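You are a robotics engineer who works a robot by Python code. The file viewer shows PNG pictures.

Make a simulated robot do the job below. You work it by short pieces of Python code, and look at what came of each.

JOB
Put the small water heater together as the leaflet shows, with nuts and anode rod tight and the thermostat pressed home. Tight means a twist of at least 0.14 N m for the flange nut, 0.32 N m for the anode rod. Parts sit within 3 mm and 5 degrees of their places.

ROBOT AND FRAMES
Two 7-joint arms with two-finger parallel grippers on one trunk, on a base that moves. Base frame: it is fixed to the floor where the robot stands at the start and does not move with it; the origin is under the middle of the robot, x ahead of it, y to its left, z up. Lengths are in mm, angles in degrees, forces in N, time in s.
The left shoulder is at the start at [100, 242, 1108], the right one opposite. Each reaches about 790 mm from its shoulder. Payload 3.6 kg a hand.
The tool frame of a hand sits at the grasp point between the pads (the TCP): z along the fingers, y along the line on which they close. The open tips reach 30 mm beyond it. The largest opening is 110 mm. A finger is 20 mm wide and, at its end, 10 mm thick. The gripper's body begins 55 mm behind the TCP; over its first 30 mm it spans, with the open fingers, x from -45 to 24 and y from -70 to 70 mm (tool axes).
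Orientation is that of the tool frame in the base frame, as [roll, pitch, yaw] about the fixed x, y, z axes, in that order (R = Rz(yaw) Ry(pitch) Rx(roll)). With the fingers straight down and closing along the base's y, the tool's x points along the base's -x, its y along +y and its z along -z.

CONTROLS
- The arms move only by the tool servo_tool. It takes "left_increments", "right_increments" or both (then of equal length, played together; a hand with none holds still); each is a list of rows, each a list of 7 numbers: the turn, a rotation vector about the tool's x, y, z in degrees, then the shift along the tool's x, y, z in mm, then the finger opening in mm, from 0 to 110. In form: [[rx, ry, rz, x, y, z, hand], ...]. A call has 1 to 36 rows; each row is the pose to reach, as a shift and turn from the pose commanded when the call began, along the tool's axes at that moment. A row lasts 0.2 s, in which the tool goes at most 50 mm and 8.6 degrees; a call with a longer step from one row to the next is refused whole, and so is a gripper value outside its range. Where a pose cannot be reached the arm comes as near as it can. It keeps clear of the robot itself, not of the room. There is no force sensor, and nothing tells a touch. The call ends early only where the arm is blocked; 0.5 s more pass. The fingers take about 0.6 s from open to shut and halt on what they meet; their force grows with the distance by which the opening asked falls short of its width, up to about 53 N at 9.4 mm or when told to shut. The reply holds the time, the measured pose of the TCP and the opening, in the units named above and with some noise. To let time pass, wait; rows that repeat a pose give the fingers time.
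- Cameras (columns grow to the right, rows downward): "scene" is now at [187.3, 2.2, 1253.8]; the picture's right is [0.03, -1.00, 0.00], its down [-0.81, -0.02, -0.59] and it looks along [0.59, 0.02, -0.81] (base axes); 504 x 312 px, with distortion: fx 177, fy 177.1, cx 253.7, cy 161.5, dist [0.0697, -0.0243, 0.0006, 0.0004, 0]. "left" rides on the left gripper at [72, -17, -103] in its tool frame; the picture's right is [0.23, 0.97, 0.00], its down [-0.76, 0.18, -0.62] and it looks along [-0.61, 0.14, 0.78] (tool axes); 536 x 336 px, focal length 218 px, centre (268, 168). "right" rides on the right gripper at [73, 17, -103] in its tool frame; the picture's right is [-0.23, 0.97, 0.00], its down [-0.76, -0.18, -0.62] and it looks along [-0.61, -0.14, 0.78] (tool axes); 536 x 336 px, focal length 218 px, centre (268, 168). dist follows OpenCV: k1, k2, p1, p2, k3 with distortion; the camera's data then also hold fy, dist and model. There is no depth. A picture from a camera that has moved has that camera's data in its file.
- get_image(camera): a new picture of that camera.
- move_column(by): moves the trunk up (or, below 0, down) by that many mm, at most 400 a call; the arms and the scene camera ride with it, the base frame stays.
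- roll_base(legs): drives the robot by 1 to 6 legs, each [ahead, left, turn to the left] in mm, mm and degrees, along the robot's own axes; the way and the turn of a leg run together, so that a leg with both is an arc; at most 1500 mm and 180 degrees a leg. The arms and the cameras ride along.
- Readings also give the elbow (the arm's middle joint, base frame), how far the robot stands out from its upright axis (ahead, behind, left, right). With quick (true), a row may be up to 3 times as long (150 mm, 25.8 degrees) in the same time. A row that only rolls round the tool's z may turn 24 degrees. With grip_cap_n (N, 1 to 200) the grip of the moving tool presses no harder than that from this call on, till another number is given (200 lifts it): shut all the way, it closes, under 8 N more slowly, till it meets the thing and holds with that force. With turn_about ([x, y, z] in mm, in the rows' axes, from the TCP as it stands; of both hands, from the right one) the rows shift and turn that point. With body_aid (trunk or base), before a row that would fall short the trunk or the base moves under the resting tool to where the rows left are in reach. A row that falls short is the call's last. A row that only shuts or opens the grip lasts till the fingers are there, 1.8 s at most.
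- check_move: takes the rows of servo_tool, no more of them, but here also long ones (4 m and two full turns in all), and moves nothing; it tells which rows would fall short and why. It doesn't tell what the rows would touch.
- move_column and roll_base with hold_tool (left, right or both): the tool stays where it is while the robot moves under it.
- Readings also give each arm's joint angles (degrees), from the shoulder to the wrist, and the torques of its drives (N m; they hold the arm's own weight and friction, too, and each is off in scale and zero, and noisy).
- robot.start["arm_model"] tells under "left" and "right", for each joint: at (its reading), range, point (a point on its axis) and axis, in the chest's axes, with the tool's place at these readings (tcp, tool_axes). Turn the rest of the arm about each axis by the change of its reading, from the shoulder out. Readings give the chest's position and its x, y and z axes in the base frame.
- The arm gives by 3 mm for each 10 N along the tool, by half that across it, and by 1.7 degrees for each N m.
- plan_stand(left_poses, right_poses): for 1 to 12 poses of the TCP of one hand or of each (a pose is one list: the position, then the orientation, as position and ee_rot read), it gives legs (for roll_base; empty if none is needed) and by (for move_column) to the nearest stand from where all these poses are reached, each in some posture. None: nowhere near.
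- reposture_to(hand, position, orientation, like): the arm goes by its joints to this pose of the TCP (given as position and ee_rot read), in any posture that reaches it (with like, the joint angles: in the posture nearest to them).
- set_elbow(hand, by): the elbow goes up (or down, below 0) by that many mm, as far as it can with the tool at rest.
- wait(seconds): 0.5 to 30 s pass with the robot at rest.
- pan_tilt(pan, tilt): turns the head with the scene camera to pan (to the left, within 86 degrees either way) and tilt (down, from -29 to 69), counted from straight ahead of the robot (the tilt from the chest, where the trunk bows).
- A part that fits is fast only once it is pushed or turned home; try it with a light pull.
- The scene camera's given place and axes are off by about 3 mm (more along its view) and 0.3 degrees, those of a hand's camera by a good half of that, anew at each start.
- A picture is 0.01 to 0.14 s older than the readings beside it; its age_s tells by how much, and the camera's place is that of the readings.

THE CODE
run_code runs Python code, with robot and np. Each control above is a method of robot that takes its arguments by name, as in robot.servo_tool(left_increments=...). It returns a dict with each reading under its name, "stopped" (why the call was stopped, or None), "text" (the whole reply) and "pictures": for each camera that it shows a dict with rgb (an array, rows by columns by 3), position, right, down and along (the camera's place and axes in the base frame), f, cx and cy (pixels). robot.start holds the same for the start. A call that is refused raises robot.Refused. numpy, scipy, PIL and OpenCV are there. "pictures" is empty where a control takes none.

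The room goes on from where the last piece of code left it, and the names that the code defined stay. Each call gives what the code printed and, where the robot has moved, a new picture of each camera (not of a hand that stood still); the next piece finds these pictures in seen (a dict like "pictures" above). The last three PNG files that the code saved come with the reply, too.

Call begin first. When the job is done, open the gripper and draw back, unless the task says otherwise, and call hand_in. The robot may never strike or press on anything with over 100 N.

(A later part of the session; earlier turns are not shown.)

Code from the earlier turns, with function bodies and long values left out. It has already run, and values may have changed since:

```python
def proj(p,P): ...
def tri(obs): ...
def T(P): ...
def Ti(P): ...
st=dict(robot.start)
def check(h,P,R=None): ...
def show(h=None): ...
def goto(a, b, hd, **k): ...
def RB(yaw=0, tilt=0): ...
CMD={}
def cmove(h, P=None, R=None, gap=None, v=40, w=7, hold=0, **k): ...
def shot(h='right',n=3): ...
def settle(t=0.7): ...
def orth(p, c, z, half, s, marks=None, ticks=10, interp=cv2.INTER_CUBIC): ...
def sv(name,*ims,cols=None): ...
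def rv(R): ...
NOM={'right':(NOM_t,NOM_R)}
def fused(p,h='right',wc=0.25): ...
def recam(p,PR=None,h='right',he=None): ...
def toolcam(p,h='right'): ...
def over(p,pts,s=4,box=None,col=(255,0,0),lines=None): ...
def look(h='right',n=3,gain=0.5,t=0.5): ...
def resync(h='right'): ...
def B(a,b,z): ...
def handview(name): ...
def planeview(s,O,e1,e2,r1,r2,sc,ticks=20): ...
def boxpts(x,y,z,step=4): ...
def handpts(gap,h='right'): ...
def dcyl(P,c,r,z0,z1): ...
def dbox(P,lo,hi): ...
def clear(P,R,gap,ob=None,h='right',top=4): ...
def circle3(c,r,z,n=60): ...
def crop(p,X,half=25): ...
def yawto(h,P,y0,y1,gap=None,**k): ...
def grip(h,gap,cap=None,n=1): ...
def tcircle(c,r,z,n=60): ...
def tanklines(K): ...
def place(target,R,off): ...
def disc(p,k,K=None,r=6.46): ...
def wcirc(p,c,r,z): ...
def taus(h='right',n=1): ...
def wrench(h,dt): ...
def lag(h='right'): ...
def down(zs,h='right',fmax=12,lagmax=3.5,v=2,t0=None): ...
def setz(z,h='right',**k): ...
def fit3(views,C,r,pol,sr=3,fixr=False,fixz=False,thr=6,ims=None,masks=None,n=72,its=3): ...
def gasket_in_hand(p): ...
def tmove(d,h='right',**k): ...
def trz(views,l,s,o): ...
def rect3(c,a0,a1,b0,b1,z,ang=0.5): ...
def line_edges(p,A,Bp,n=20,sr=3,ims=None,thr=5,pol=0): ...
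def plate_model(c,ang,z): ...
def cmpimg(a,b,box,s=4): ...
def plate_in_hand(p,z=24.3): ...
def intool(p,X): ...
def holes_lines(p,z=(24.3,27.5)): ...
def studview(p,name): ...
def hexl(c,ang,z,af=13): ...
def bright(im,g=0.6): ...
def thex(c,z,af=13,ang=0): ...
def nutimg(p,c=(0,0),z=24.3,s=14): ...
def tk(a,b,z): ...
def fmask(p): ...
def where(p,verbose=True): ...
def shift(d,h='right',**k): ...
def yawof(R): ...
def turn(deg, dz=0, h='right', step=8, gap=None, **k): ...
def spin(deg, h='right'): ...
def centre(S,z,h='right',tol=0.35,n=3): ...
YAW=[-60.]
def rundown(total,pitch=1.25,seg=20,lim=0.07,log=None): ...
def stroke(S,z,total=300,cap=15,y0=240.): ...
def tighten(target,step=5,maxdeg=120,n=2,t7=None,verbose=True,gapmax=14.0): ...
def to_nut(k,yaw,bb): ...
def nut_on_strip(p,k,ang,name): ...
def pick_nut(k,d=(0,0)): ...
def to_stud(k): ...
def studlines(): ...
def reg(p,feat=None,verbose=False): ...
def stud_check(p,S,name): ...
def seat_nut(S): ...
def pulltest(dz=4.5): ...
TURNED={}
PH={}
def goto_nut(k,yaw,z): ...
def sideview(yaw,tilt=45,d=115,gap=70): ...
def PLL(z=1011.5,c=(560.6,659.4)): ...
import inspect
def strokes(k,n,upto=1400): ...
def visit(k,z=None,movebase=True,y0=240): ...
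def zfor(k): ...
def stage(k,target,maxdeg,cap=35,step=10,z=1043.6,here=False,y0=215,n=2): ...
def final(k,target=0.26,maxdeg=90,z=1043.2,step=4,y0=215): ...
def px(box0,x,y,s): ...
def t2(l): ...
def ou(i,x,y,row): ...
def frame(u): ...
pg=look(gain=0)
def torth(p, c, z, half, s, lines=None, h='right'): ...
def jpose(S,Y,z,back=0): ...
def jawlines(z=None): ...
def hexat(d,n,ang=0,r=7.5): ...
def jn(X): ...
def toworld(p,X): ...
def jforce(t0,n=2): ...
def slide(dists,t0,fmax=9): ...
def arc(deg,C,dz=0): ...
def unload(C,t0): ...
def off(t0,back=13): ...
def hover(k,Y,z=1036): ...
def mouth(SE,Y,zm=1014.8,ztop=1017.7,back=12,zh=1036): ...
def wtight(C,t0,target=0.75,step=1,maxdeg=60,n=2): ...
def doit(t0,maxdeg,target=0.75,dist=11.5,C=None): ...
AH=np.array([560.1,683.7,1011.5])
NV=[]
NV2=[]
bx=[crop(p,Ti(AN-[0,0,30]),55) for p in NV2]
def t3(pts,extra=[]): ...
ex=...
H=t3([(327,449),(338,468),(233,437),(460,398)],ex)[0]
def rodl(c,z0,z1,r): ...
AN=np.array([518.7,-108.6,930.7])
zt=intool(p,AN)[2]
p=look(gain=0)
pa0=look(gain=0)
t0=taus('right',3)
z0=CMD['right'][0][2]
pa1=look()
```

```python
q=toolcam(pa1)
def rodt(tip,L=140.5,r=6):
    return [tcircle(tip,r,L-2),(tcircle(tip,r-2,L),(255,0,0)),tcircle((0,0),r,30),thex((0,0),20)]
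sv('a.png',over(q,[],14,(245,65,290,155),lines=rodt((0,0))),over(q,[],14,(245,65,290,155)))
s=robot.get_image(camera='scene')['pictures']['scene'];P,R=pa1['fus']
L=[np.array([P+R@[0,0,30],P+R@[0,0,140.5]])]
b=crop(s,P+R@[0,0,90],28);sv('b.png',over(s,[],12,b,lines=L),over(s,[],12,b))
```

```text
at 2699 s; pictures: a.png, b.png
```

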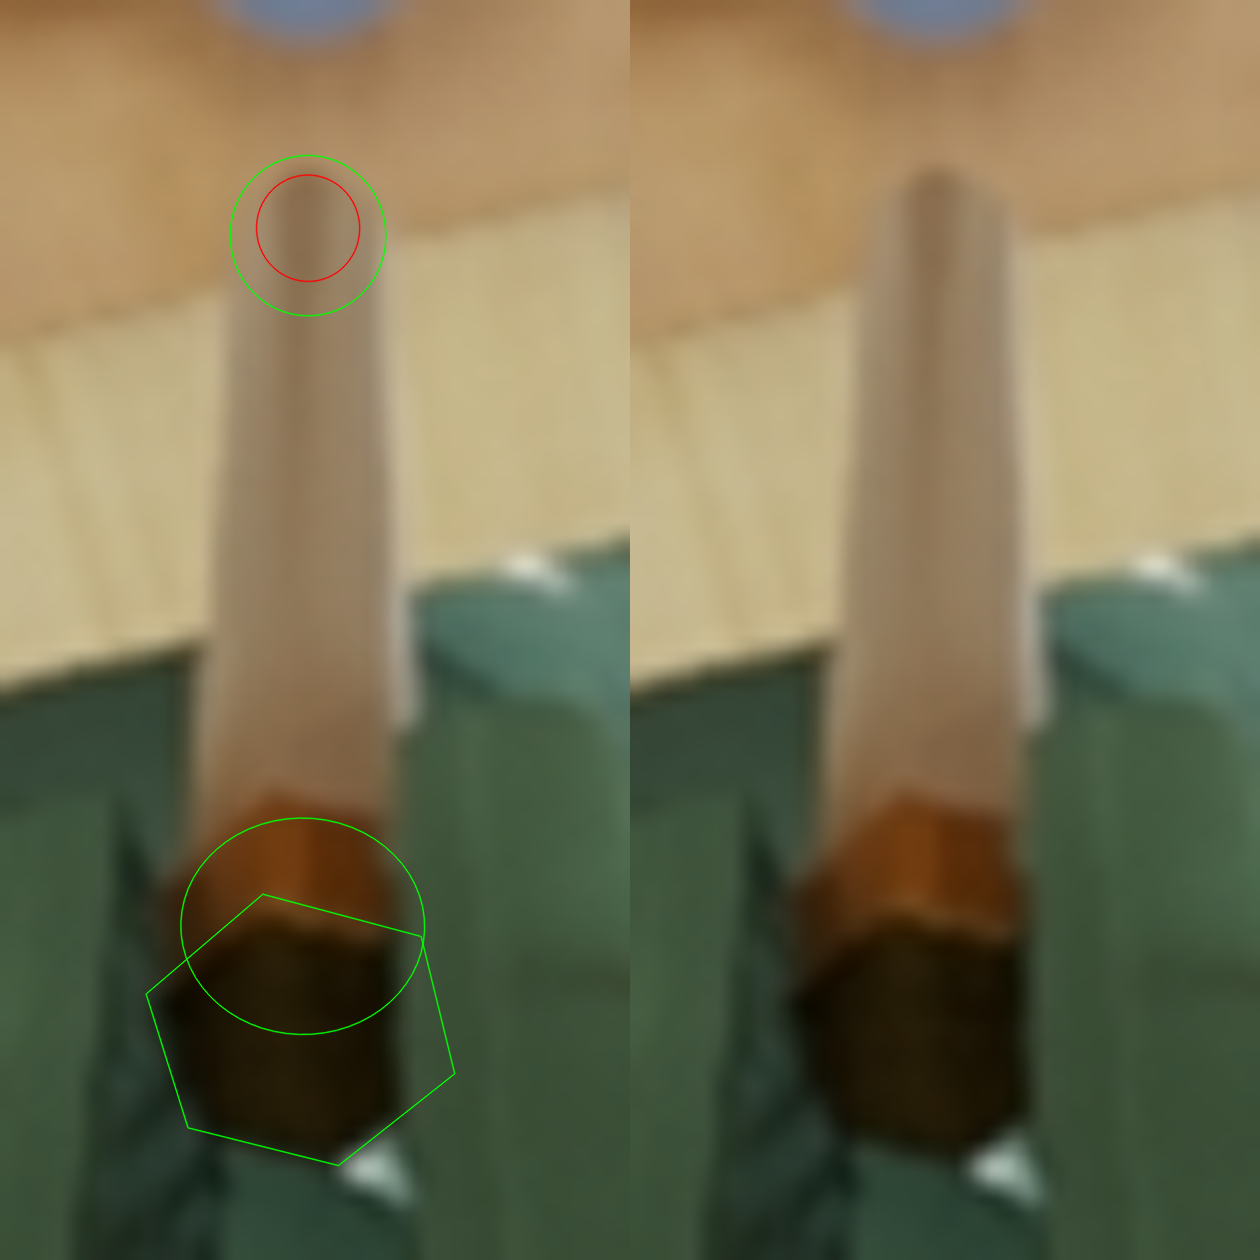

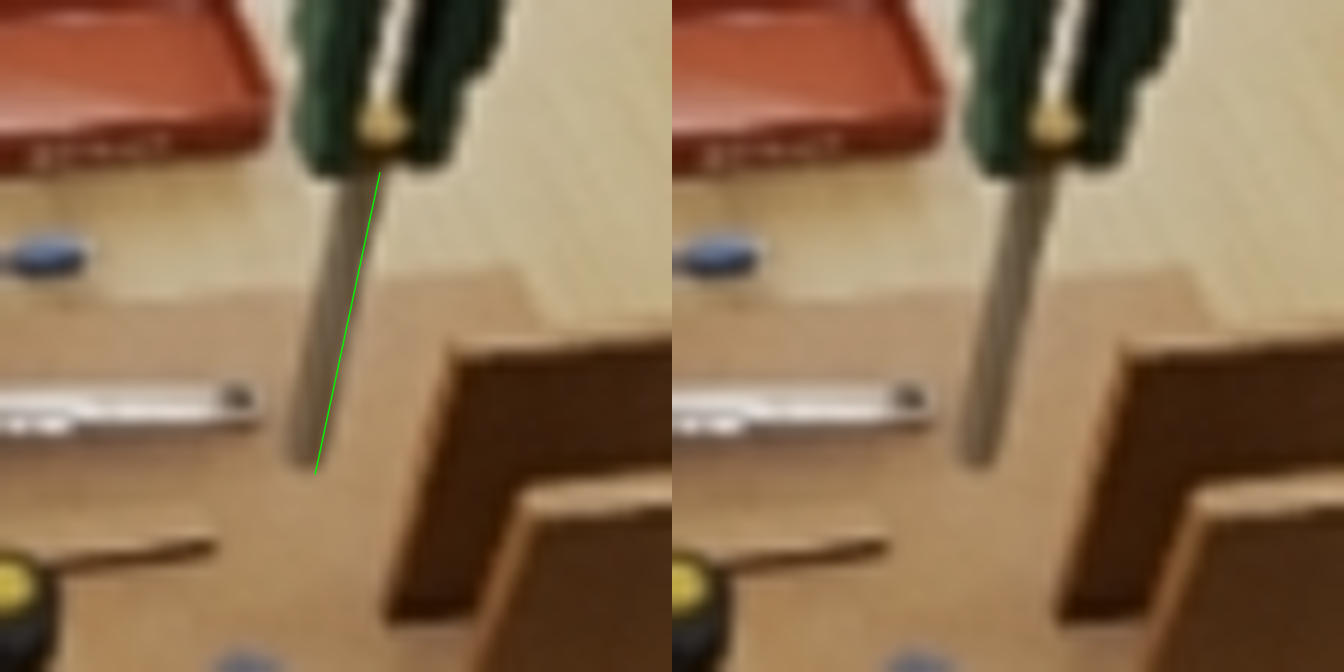

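```python
cmove('right',B(520,-100,1200),RB(180),v=25);goto(50,775,0);resync()
print(check('right',B(*AH[:2],1200),RB(230)))
cmove('right',B(*AH[:2],1200),RB(230),v=25);YAW[0]=230.;look();cmove('right',B(*AH[:2],1180),RB(230),v=8);p=look();show('right')
print(intool(p,AH),rv(RB(230).T@p['fus'][1]));reg(p,verbose=True)
def holeview(p,C,r,tip,L,rr,name='a.png',s=20,bx=(250,55,285,100)):
    z=intool(p,C)[2]
    sv(name,over(p,[],s,bx,lines=[circle3(C,r,C[2]),(wcirc(p,tip,rr,z),(255,0,0)),(wcirc(p,tip,rr,L-2),(0,255,255))]),over(p,[],s,bx))
holeview(p,AH,6.4,(-0.6,0),140.5,6)
```

```text
base bench [ 47.8 771.6] -0.09999999999999964
every row is in reach
right [698.3, 542.3, 1179.3] [180.0, 0.2, 37.4] gap 11.8 q [99.7, 19.2, -77.8, 79.9, 140.5, -132.0, -120.5] elb [491.4, 351.7, 1296.0]
base [217.6, 741.8, -12.9] out [598.0, 317.0, 499.0, 388.0] chest [248.7, 734.6, 1268.9] trav [-381.0, 382.0] t 2709.7
[  0.4  -0.2 168.1] [-0.  -0.3 -0.2]
reg [ 0.1 -0.4  0.1] ['hot', 'cold']
at 2710 s; pictures: scene, right, left, a.png
```

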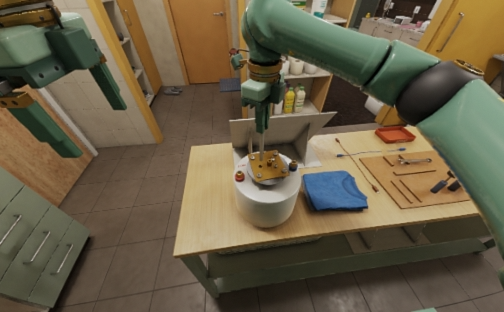

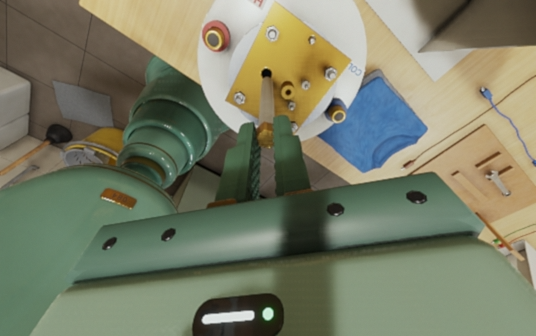

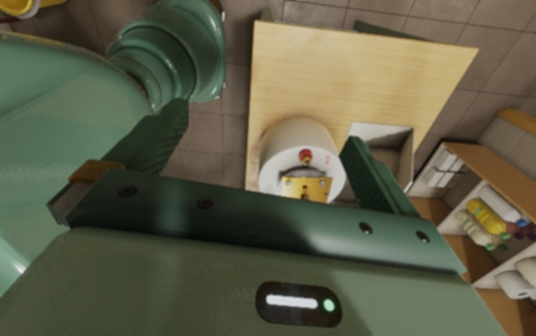

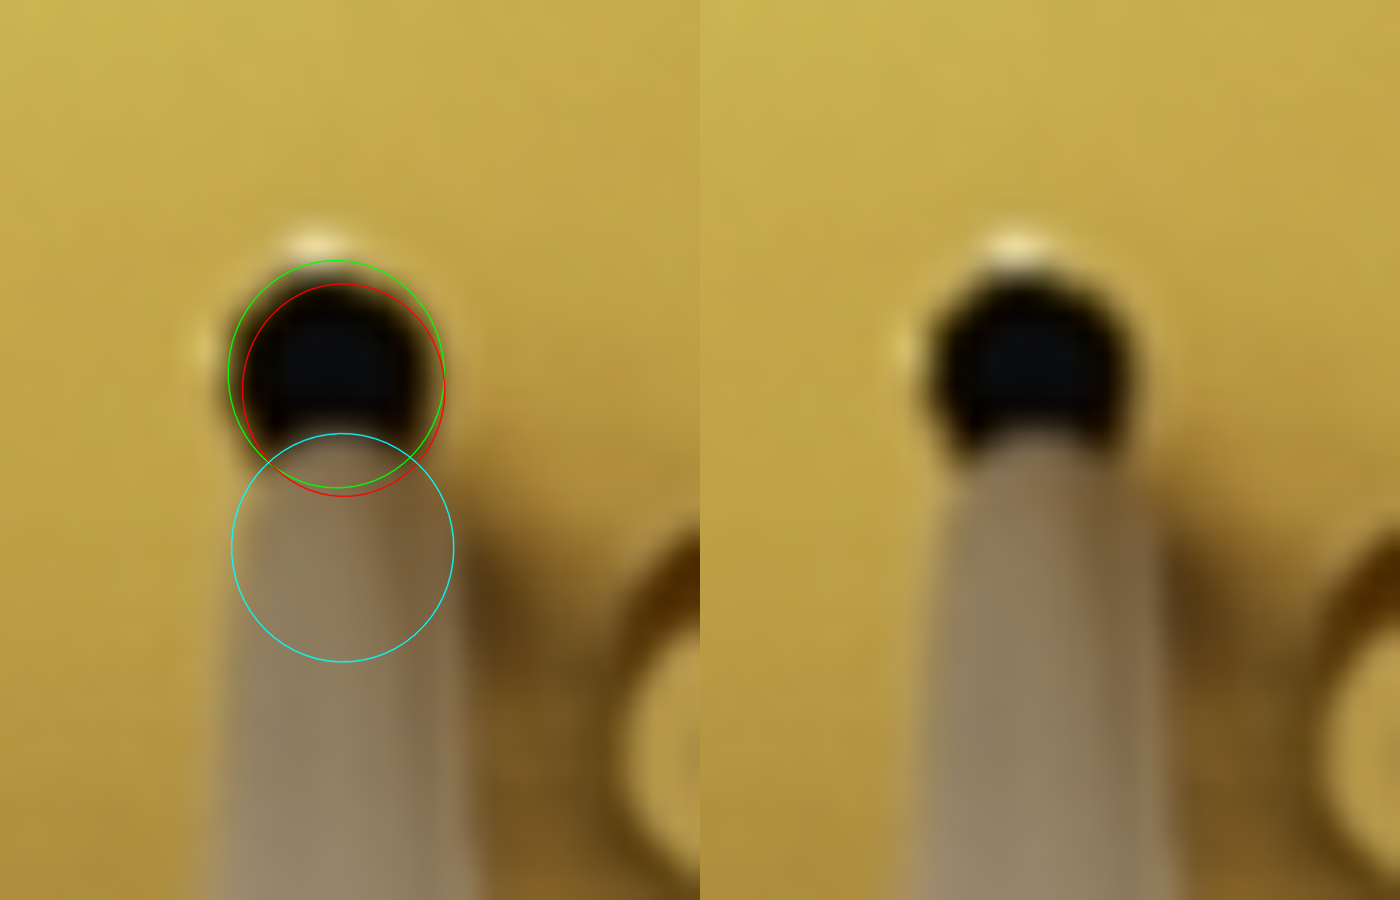

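```python
HE=toworld(p,[0.3,-0.55,168.1]);print(HE)
R=RB(230);PT0=B(*HE[:2],1158)-R@np.array([-0.5,0,0])
cmove('right',PT0,R,v=4);p=look();print(intool(p,HE));t0=taus('right',3);cmove('right',PT0,R,v=2)
ok=down([1154,1152,1150,1148,1146,1143,1140],t0=t0,fmax=4,lagmax=2.8,v=1.5)
p=look(gain=0);holeview(p,HE,6.4,(-0.5,0),140.5,6,bx=(250,60,285,105))
```

```text
[ 559.8  683.9 1011.5]
Traceback (most recent call last):
  File "code169", line 3, in <module>
    cmove('right',PT0,R,v=4);p=look();print(intool(p,HE));t0=taus('right',3);cmove('right',PT0,R,v=2)
                               ~~~~^^
  File "code35", line 8, in look
    return recam(p,h=h)
  File "code34", line 11, in recam
    P,R=PR if PR is not None else p['fus'];t,Rc,f=he or HE[h];q=dict(p);q['position']=P+R@t;M=R@Rc
                                                        ~~^^^
IndexError: only integers, slices (`:`), ellipsis (`...`), numpy.newaxis (`None`) and integer or boolean arrays are valid indices
at 2712 s; pictures: scene, right
```

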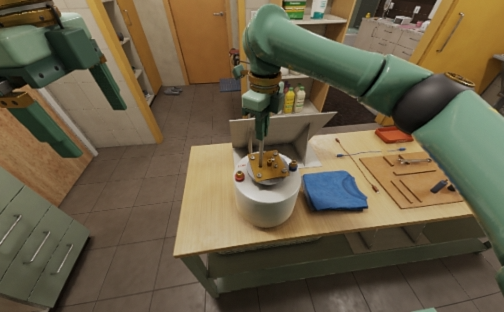

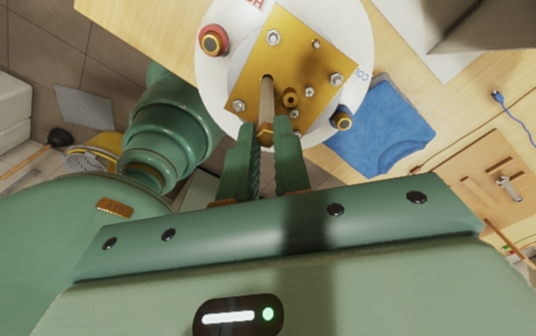

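```python
HOLE=HE.copy()
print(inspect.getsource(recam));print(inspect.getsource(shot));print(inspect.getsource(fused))
Pq,Rq=pa1['fus'];print(Rq.T@(pa1['position']-Pq),pa1['f'])
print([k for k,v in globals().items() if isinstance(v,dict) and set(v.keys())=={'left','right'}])
```

```text
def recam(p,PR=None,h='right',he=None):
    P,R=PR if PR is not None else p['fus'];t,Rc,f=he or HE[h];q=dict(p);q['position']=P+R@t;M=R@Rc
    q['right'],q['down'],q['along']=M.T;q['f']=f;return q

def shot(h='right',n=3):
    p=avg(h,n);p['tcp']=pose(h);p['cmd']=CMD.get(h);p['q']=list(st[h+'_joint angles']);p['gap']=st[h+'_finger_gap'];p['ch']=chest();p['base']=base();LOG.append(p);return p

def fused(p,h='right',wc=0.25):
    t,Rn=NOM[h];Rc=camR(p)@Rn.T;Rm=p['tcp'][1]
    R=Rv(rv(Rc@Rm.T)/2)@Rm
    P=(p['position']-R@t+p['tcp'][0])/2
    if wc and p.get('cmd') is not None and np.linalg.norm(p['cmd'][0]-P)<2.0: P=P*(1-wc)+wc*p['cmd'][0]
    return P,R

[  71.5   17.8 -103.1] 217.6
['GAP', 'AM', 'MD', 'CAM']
at 2712 s; pictures: none, as the robot has not moved
```

```python
HE={'right':(Rq.T@(pa1['position']-Pq),Rq.T@np.c_[pa1['right'],pa1['down'],pa1['along']],pa1['f'])}
if 'left' in NOM: HE['left']=(NOM['left'][0],NOM['left'][1],218.)
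chk=recam(pg);print(np.abs(chk['position']-pg['position']).max(),np.abs(chk['along']-pg['along']).max())
p=look();print(intool(p,HOLE));t0=taus('right',3);cmove('right',PT0,RB(230),v=2)
ok=down([1154,1152,1150,1148,1146,1143,1140],t0=t0,fmax=4,lagmax=2.8,v=1.5)
p=look(gain=0);holeview(p,HOLE,6.4,(-0.5,0),140.5,6,bx=(250,60,285,105))
```

```text
0.0 4.440892098500626e-16
[ -0.8   0.3 145.9]
z 1154 lag [ 0.1 -1.   0.5] F [-0.3 -0.9  0.4] Tz -0.01 gap 11.8
z 1152 lag [-0.2  0.   0.1] F [2.1 1.2 0.4] Tz 0.05 gap 11.8
z 1150 lag [-0.1 -0.3 -0.2] F [-0.1  1.4 -1.3] Tz -0.01 gap 11.8
z 1148 lag [ 0.9 -0.   0.9] F [-0.  -0.7  0. ] Tz -0.01 gap 11.8
z 1146 lag [1.2 0.  0.9] F [ 0.3 -0.9  0.7] Tz 0.0 gap 11.8
z 1143 lag [-0.7 -0.7  0.1] F [ 1.  -0.9  0. ] Tz 0.06 gap 11.8
z 1140 lag [ 0.1  0.4 -0.2] F [1.7 0.9 0.4] Tz 0.03 gap 11.8
at 2720 s; pictures: scene, right, a.png
```

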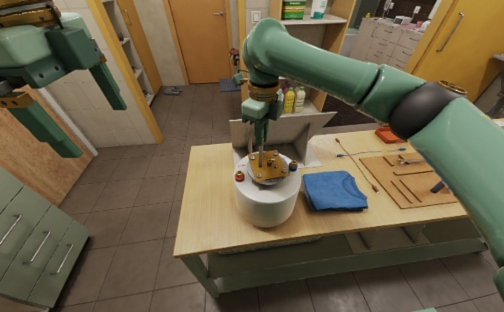

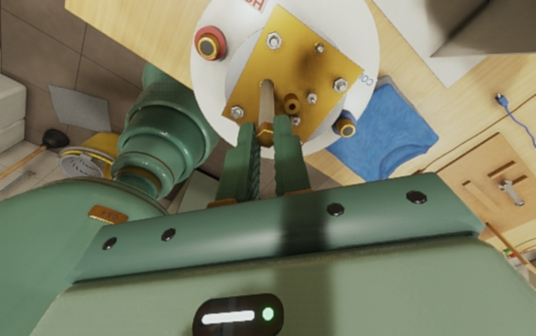

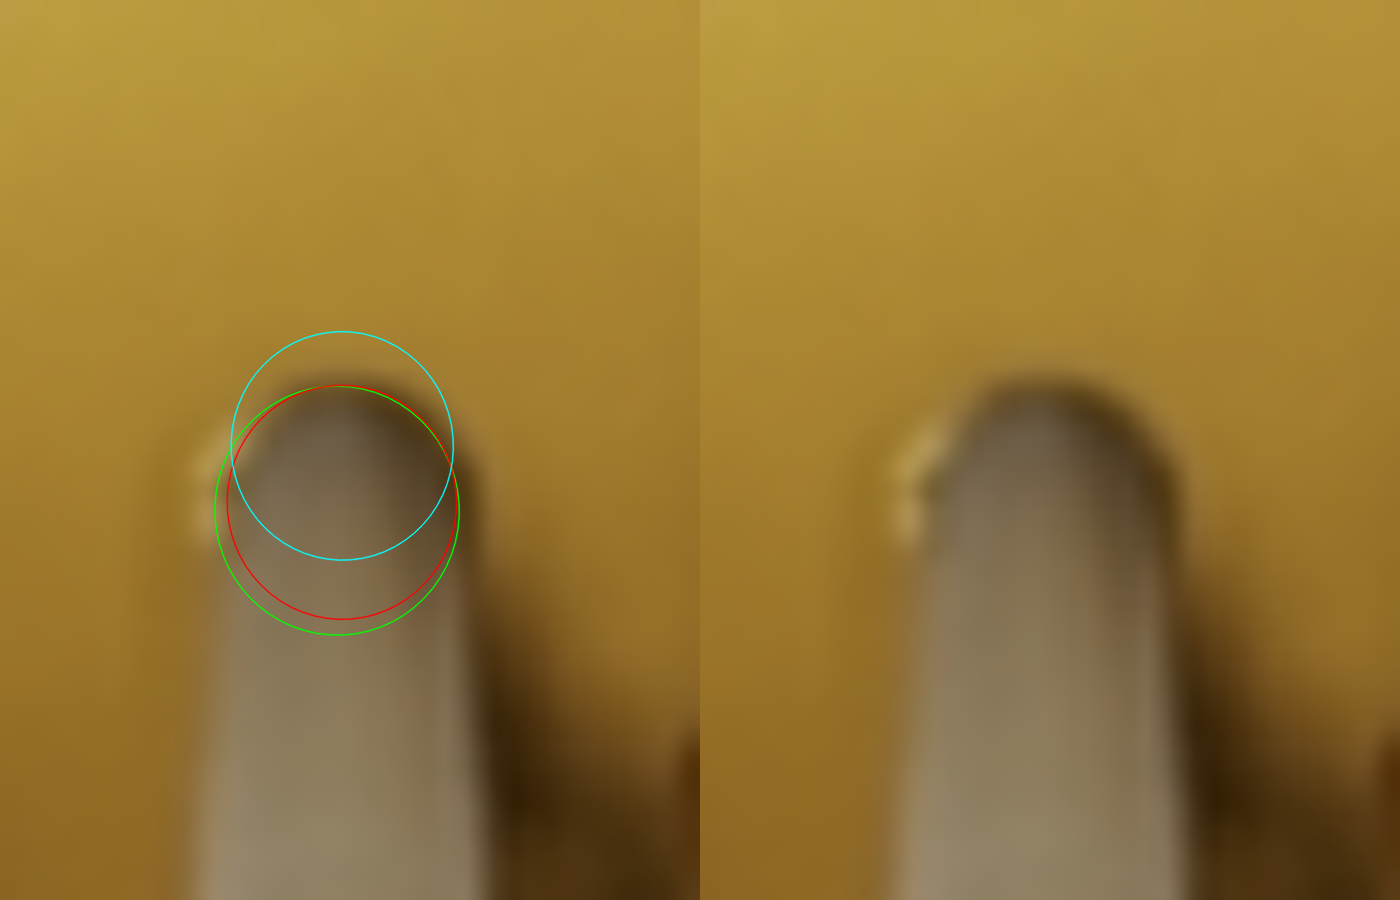

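```python
ok=down([1132,1122,1112,1102],t0=t0,fmax=5,lagmax=2.8,v=4)
if ok:
    p=look();cmove('right',np.r_[PT0[:2],1100],RB(230),v=2);t0=taus('right',2)
    ok=down([1092,1084,1076,1070,1065,1061],t0=t0,fmax=5,lagmax=2.8,v=3)
if ok:
    t0=taus('right',2);ok=down([1058,1056,1054,1052.5,1051,1049.5,1048,1047,1046,1045,1044],t0=t0,fmax=4.5,lagmax=2.5,v=1.5)
p=look(gain=0);print(T(p['fus'][0]),rv(RB(230).T@p['fus'][1]))
sv('a.png',over(p,[],6,(200,70,340,190)))
```

```text
z 1132 lag [-1.3 -1.6  1.2] F [2.8 1.2 0.4] Tz 0.06 gap 11.8
z 1122 lag [ 1.5 -0.8  1.1] F [ 1.  -0.3  0.3] Tz 0.01 gap 11.8
z 1112 lag [-0.5  0.1  1.3] F [1.2 1.6 1.6] Tz -0.05 gap 11.8
z 1102 lag [-1.4 -1.3  1.1] F [3.5 1.4 1.2] Tz 0.05 gap 11.8
z 1092 lag [-0.1  0.1  0.5] F [-1.5 -1.8 -0.4] Tz 0.01 gap 11.8
z 1084 lag [1.2 0.3 0.6] F [ 0.4  0.3 -1.2] Tz 0.06 gap 11.8
z 1076 lag [0.6 0.3 0. ] F [ 1.8  0.8 -0. ] Tz -0.0 gap 11.8
z 1070 lag [-0.5  0.5 -0.5] F [1.5 0.5 0.2] Tz 0.02 gap 11.8
z 1065 lag [ 0.7 -0.4  0.8] F [-0.5 -1.5 -0.4] Tz 0.04 gap 11.8
z 1061 lag [ 0.2 -0.5  0.9] F [ 1.3  0.5 -0.2] Tz 0.02 gap 11.8
z 1058 lag [ 2.3 -0.3 -1. ] F [-2.2 -2.3  0.1] Tz -0.03 gap 11.8
z 1056 lag [ 1.9  0.5 -0.6] F [-1.2 -1.7 -1.1] Tz -0.05 gap 11.8
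z 1054 lag [ 0.   0.9 -0.1] F [-1.6 -1.8 -0.1] Tz -0.04 gap 11.8
z 1052.5 lag [ 0.4  1.3 -0.1] F [-0.3 -0.9  0.4] Tz -0.03 gap 11.8
z 1051 lag [0.9 0.4 0.2] F [-0.7 -1.9  0. ] Tz -0.01 gap 11.8
z 1049.5 lag [ 0.5 -0.3 -1.4] F [-2.3 -2.  -0.1] Tz -0.07 gap 11.8
z 1048 lag [ 0.7  0.6 -0.3] F [-1.  -2.2 -0.6] Tz 0.06 gap 11.8
z 1047 lag [-0.5 -0.5 -1.3] F [-2.  -2.2 -0.5] Tz -0.06 gap 11.8
z 1046 lag [-0.5 -0.5 -0.3] F [-2.8 -2.5  2.4] Tz -0.05 gap 11.8
z 1045 lag [-0.5 -0.5  0.7] F [-3.5 -2.8  4.9] Tz -0.06 gap 11.8
contact
[ 560.6  684.5 1046.5] [-0.1  0.   0. ]
at 2738 s; pictures: scene, right, a.png
```

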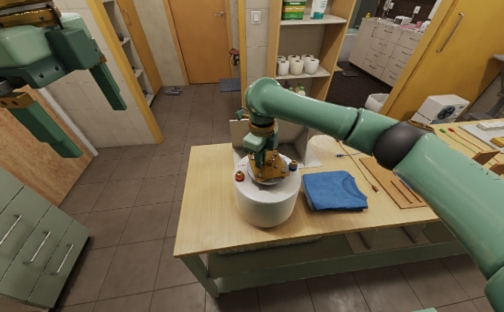

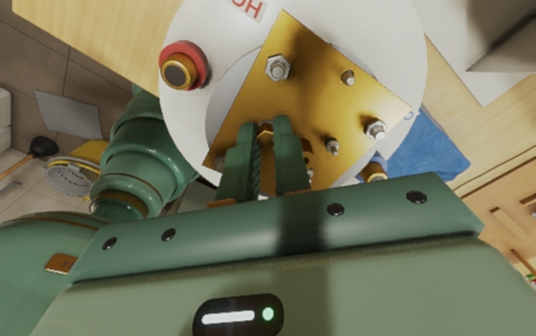

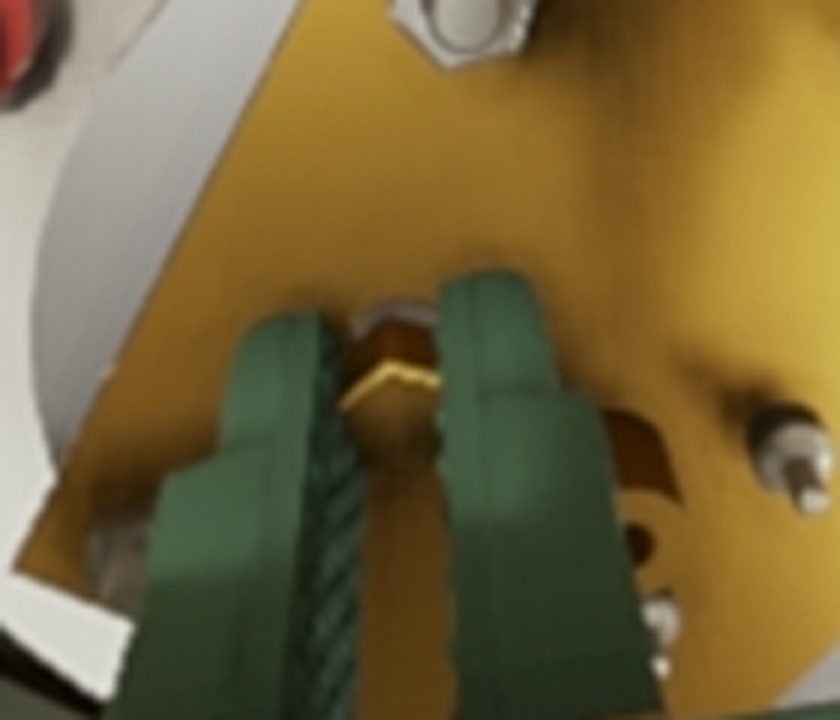

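```python
lg=[];d,t7,t=rundown(120,1.5,log=lg);print(d,t7,t,lg);print(lag())
f=pulltest();p=look(gain=0);print('tcp',T(p['fus'][0]),YAW,rv(RB(YAW[0]).T@p['fus'][1]))
sv('a.png',over(p,[],8,(220,80,320,170)))
```

```text
120 0.09000000000000001 None [(210, np.float64(0.04), 11.8, 1045.6), (190, np.float64(0.03), 11.8, 1045.5), (170, np.float64(0.04), 11.8, 1046.1), (150, np.float64(0.01), 11.8, 1046.0), (130, np.float64(0.06), 11.8, 1045.9), (110, np.float64(0.03), 11.8, 1046.1)]
[-0.8 -1.4  1.6]
pull: F [  0.7   1.1 -11.4] moved 0.0 lag [-0.7 -1.3 -2.9]
tcp [ 559.9  683.1 1046. ] [110.0] [-0.2  0.3  0. ]
at 2747 s; pictures: scene, right, a.png
```

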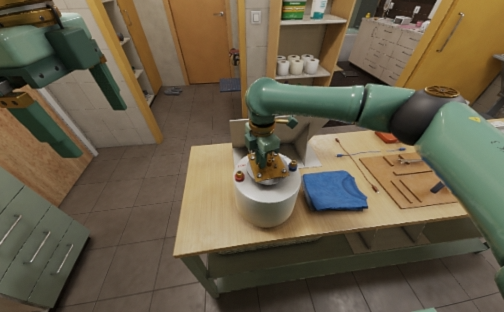

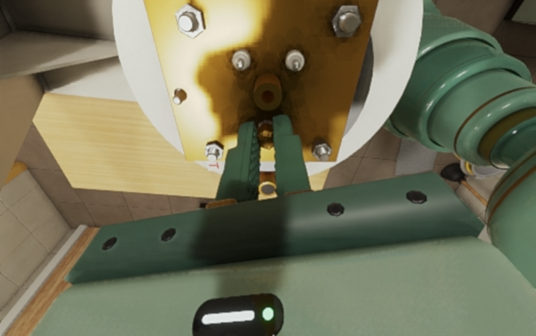

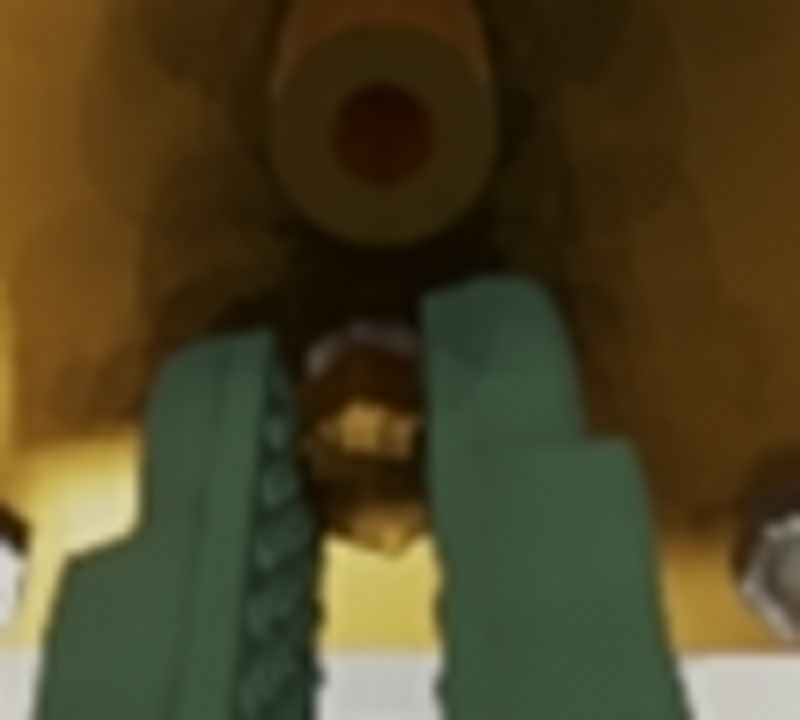

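```python
TURNED['an']=120;ANX=np.array([560.0,683.7,1021.5]);PITCH=1.3
def astroke(z,total=290,cap=20,y0=235.,lim=0.08):
    grip('right',19);setz(1066,v=8)
    back=60*np.floor((y0-YAW[0])/60+1e-6);spin(-back);YAW[0]+=back
    centre(ANX,1066);setz(z+1,v=5);p,e=centre(ANX,z)
    t7o=taus('right',2)[6];grip('right',0,cap);settle();g=st['right_finger_gap']
    lg=[];z0=st['right_position'][2];d,t7,t=rundown(min(total,20*np.floor((YAW[0]+72)/20)),PITCH,lim=lim,log=lg);TURNED['an']+=d;PH['an']=YAW[0]%60
    print('centre',e,'gap',g,'turned',d,TURNED['an'],'dz',round(st['right_position'][2]-z0,1),'pre',round(t7-t7o,2),'t',t,'t7s',[float(l[1]) for l in lg],'gap',st['right_finger_gap'],'lag',lag())
    return t
lg=[];d,t7,t=rundown(160,1.5,log=lg);TURNED['an']+=d;print(d,t,[float(l[1]) for l in lg],lag(),st['right_position'][2])
if t is None: t=astroke(1046,300)
p=look(gain=0);sv('a.png',over(p,[],8,(220,80,320,170)));show('right')
```

```text
160 None [0.01, 0.02, 0.01, 0.04, 0.02, 0.02, 0.02, 0.01] [-1.4 -0.4  1.1] 1046.9
centre [ 0.5 -0.9 -0.2] gap 12.1 turned 260 540 dz -0.4 pre -0.0 t None t7s [0.03, 0.02, 0.03, 0.03, 0.02, 0.05, 0.01, 0.03, -0.02, 0.05, 0.04, -0.01, 0.03] gap 12.1 lag [ 0.2  0.4 -0.1]
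right [697.8, 543.0, 1045.0] [179.5, 0.0, 97.1] gap 12.1 q [110.2, 16.5, -120.0, 83.9, 130.9, -79.0, 152.2] elb [490.4, 366.3, 1340.7]
base [217.6, 741.8, -12.9] out [572.0, 317.0, 499.0, 381.0] chest [247.4, 734.7, 1271.7] trav [-385.0, 378.0] t 2784.0
at 2784 s; pictures: scene, right, a.png
```

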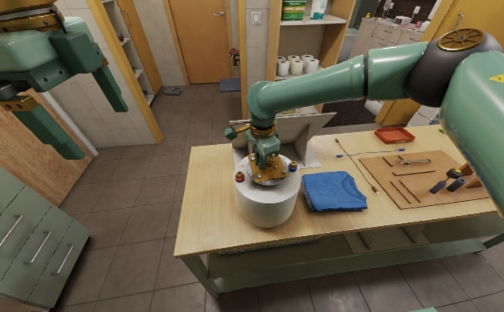

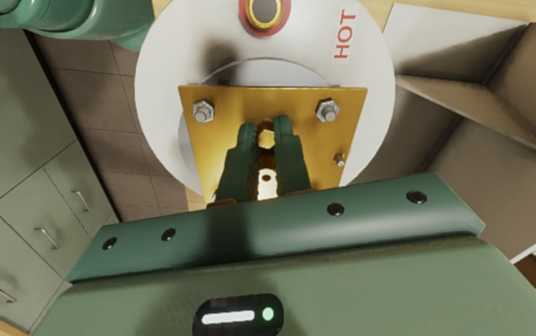

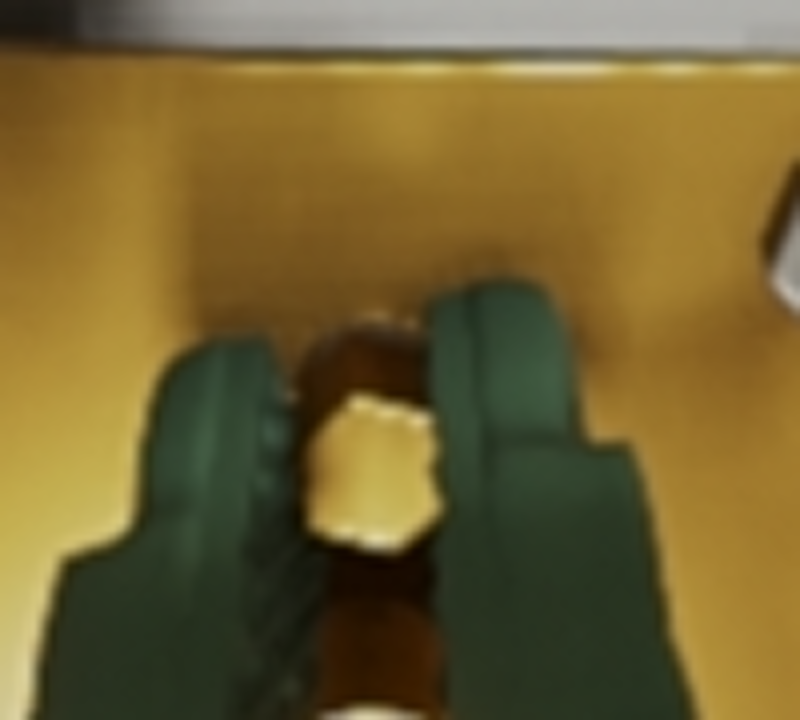

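```python
PITCH=1.1;ims=[]
for i in range(3):
    t=astroke(1045,300);p=look(gain=0);ims.append(over(p,[],8,(240,100,295,165)));print(T(p['fus'][0]))
    if t is not None:break
sv('a.png',*ims)
```

```text
centre [-0.3 -0.1  0.2] gap 12.1 turned 300 840 dz -0.7 pre -0.0 t None t7s [0.03, -0.01, 0.01, 0.04, -0.01, 0.03, 0.01, -0.01, 0.04, 0.03, 0.04, 0.01, 0.0, 0.02, -0.02] gap 12.1 lag [-2.   0.4  0.3]
[ 559.1  683.9 1044. ]
centre [0.2 0.3 0.1] gap 12.1 turned 240 1080 dz -0.8 pre 0.0 t 0.10999999999999999 t7s [0.03, 0.0, 0.03, 0.01, 0.05, 0.05, 0.03, 0.0, 0.04, 0.04, 0.08, 0.11] gap 13.2 lag [-0.4 -0.9 -0.8]
[ 559.8  683.3 1044.2]
at 2841 s; pictures: scene, right, a.png
```

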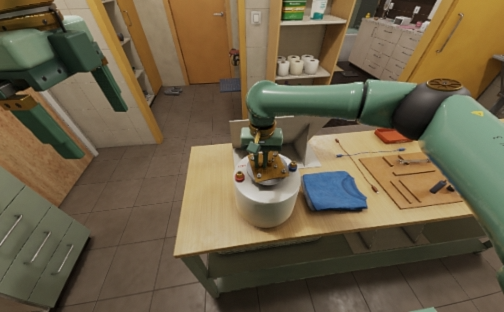

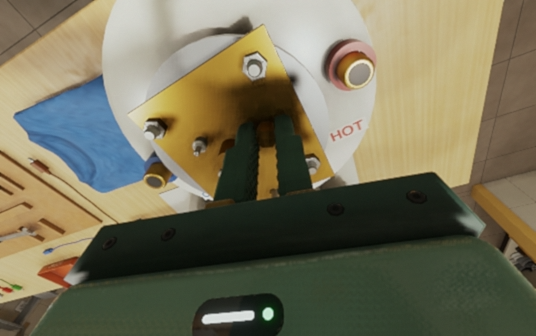

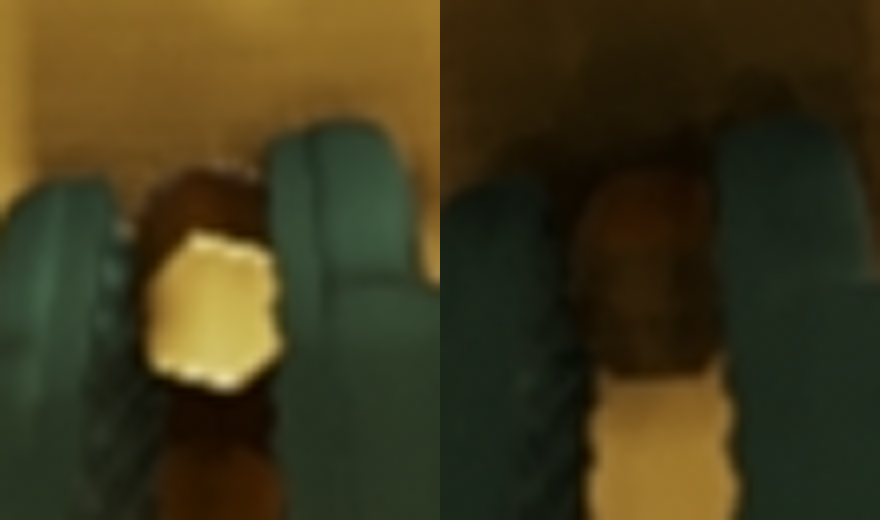

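```python
turn(-8,0);YAW[0]+=8;TURNED['an']-=8
grip('right',0,200);settle();print(st['right_finger_gap'],taus('right',3)[6]-0.095)
d,t=tighten(0.45,6,60,2,t7=0.095,gapmax=12.9);TURNED['an']+=d;PH['an']=YAW[0]%60;print(TURNED['an'],YAW)
p=look(gain=0);q=dict(p);q['rgb']=bright(p['rgb']);sv('a.png',over(p,[],8,(220,80,320,170)))
```

```text
12.6 0.065
t7 zero 0.095 [(6, 0.38, 12.6), (12, 0.33, 12.7), (18, 0.28, 13.3)]
1090 [np.float64(-20.0)]
at 2848 s; pictures: scene, right, a.png
```

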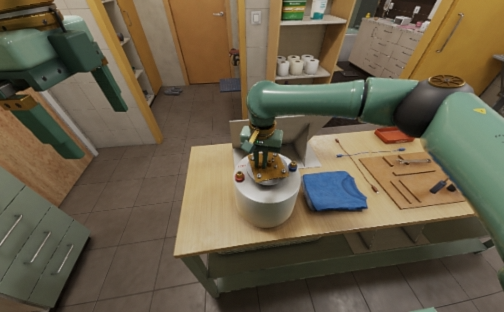

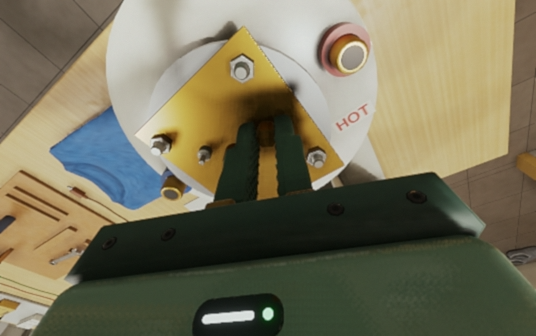

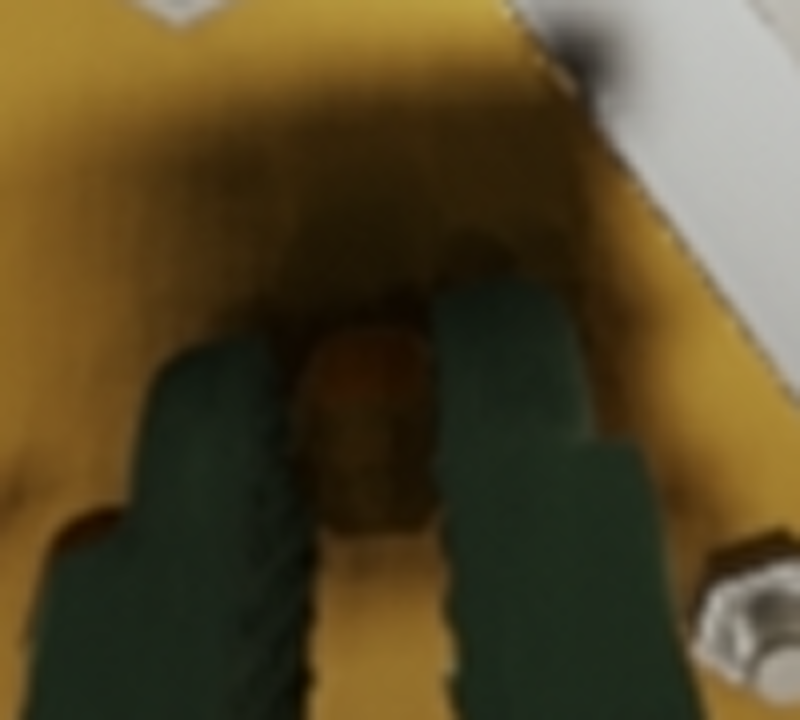

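```python
turn(-10,0);YAW[0]+=10;grip('right',19);setz(1066,v=6);setz(1085,v=15);resync()
AV2=[]
for y,dx in [(-10,20),(80,20),(170,20),(225,-10)]:
    R=RB(y);P=B(ANX[0],ANX[1],1075)-R@np.array([dx,0,0]);yawto('right',P,YAW[0],y,gap=50,v=25);YAW[0]=y;look();AV2.append(look())
sv('a.png',*[over(p,[],10,crop(p,Ti(ANX-[0,0,4]),20)) for p in AV2],*[over(p,[],10,crop(p,Ti(ANX-[0,0,4]),20),lines=[hexl(ANX,0+30,1021.8),hexl(ANX,30,1011.5)]) for p in AV2],cols=4)
sv('b.png',*[orth(p,ANX,1022,12,17) for p in AV2],cols=4)
```

```text
at 2864 s; pictures: scene, right, a.png, b.png
```

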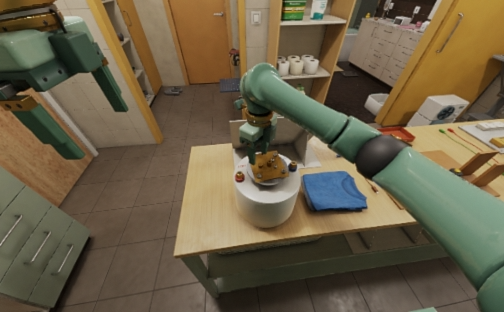

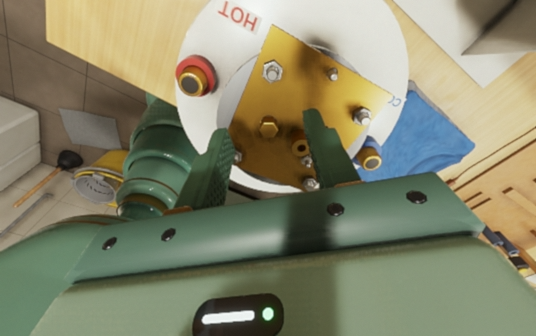

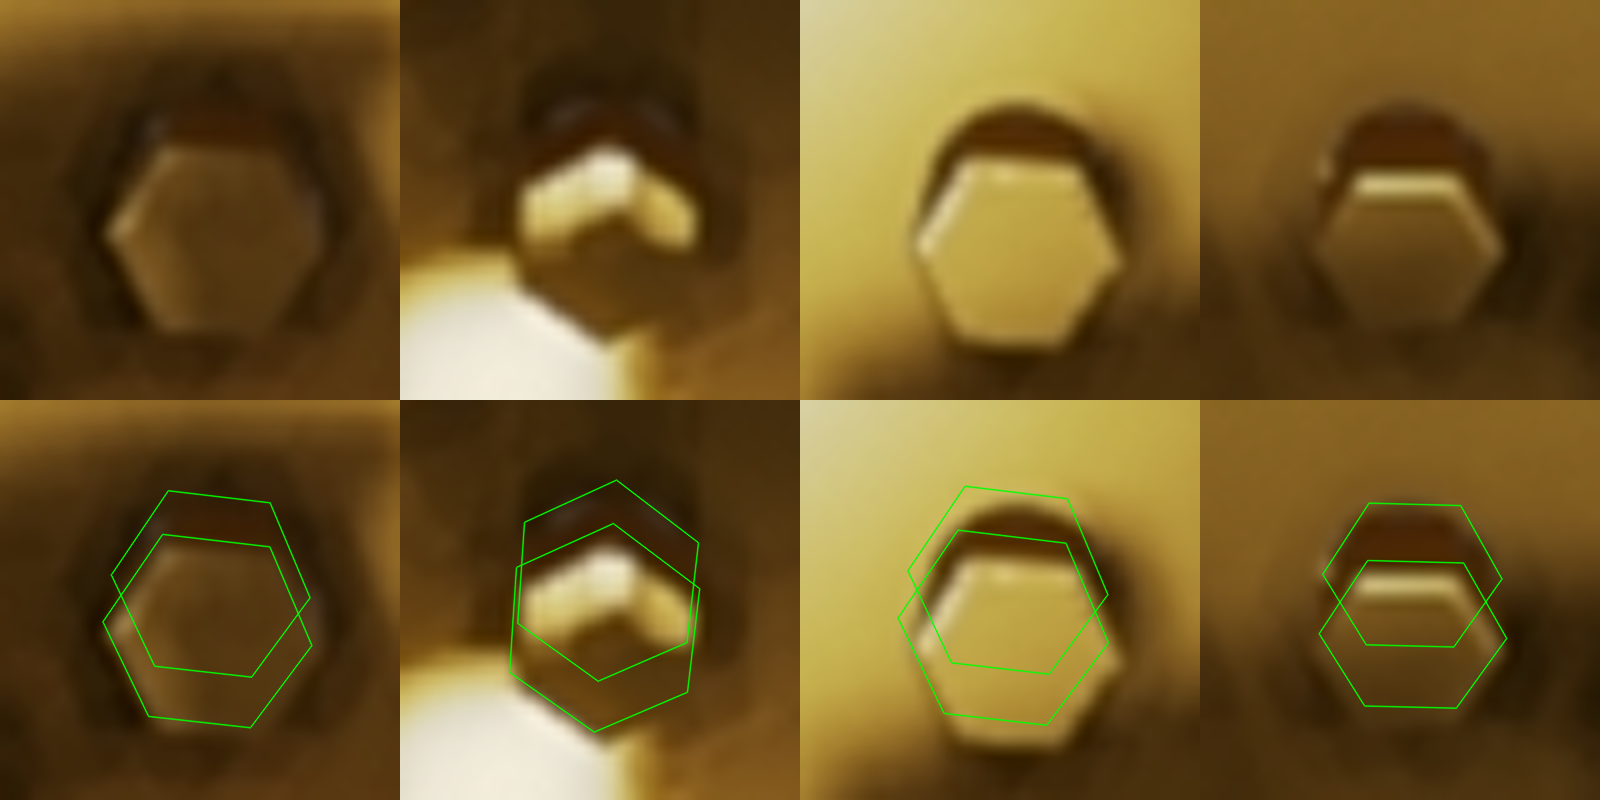

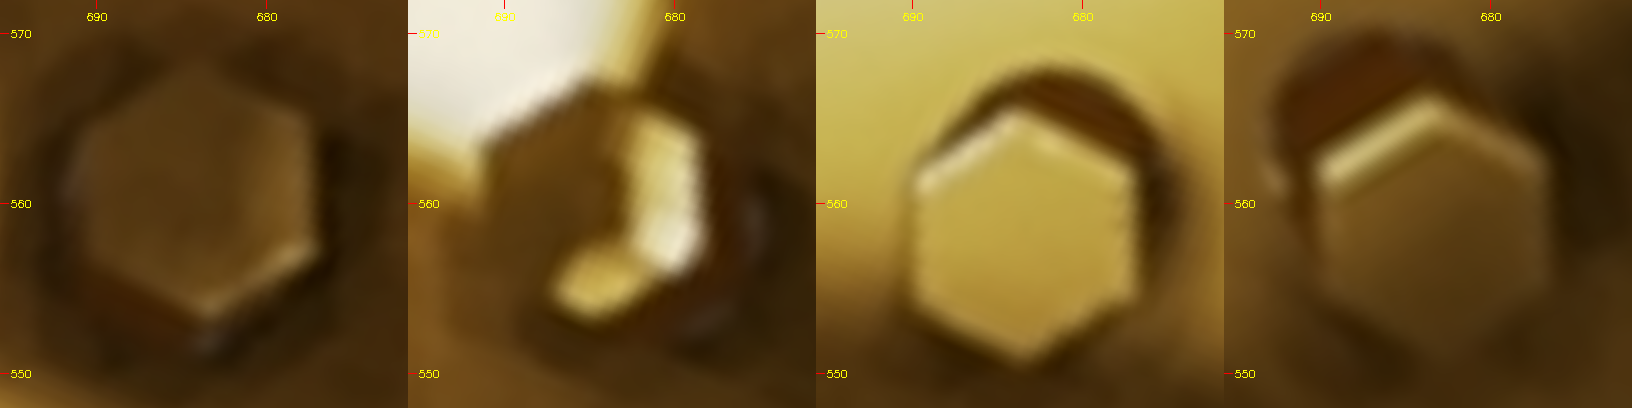

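```python
yawto('right',B(520,683,1110),YAW[0],0,gap=70);YAW[0]=0.
R=RB(0,50);P=B(*ANX[:2],1016)-R[:,2]*75;print(T(P),T(R[:,2]),check('right',P,R))
cmove('right',P+[0,0,30],R,v=20);look();cmove('right',P,R,v=10);pS=look();show('right')
c=np.array([559.6,683.8])
b=crop(pS,B(*c,1017),16)
sv('a.png',over(pS,[],24,b),over(pS,[],24,b,lines=[hexl(c,32,1024),hexl(c,32,1013.7),(circle3(c,6.5,1011.5),(255,0,0))]))
```

```text
[ 502.5  683.7 1064.2] [ 0.8 -0.  -0.6] every row is in reach
right [642.2, 553.7, 1065.4] [-179.9, 50.2, 167.3] gap 69.3 q [105.0, 24.0, -119.2, 128.3, 64.4, -100.6, 149.0] elb [472.9, 329.2, 1314.9]
base [217.6, 741.8, -12.9] out [485.0, 317.0, 500.0, 415.0] chest [246.3, 736.3, 1275.5] trav [-385.0, 378.0] t 2875.8
at 2876 s; pictures: scene, right, a.png
```

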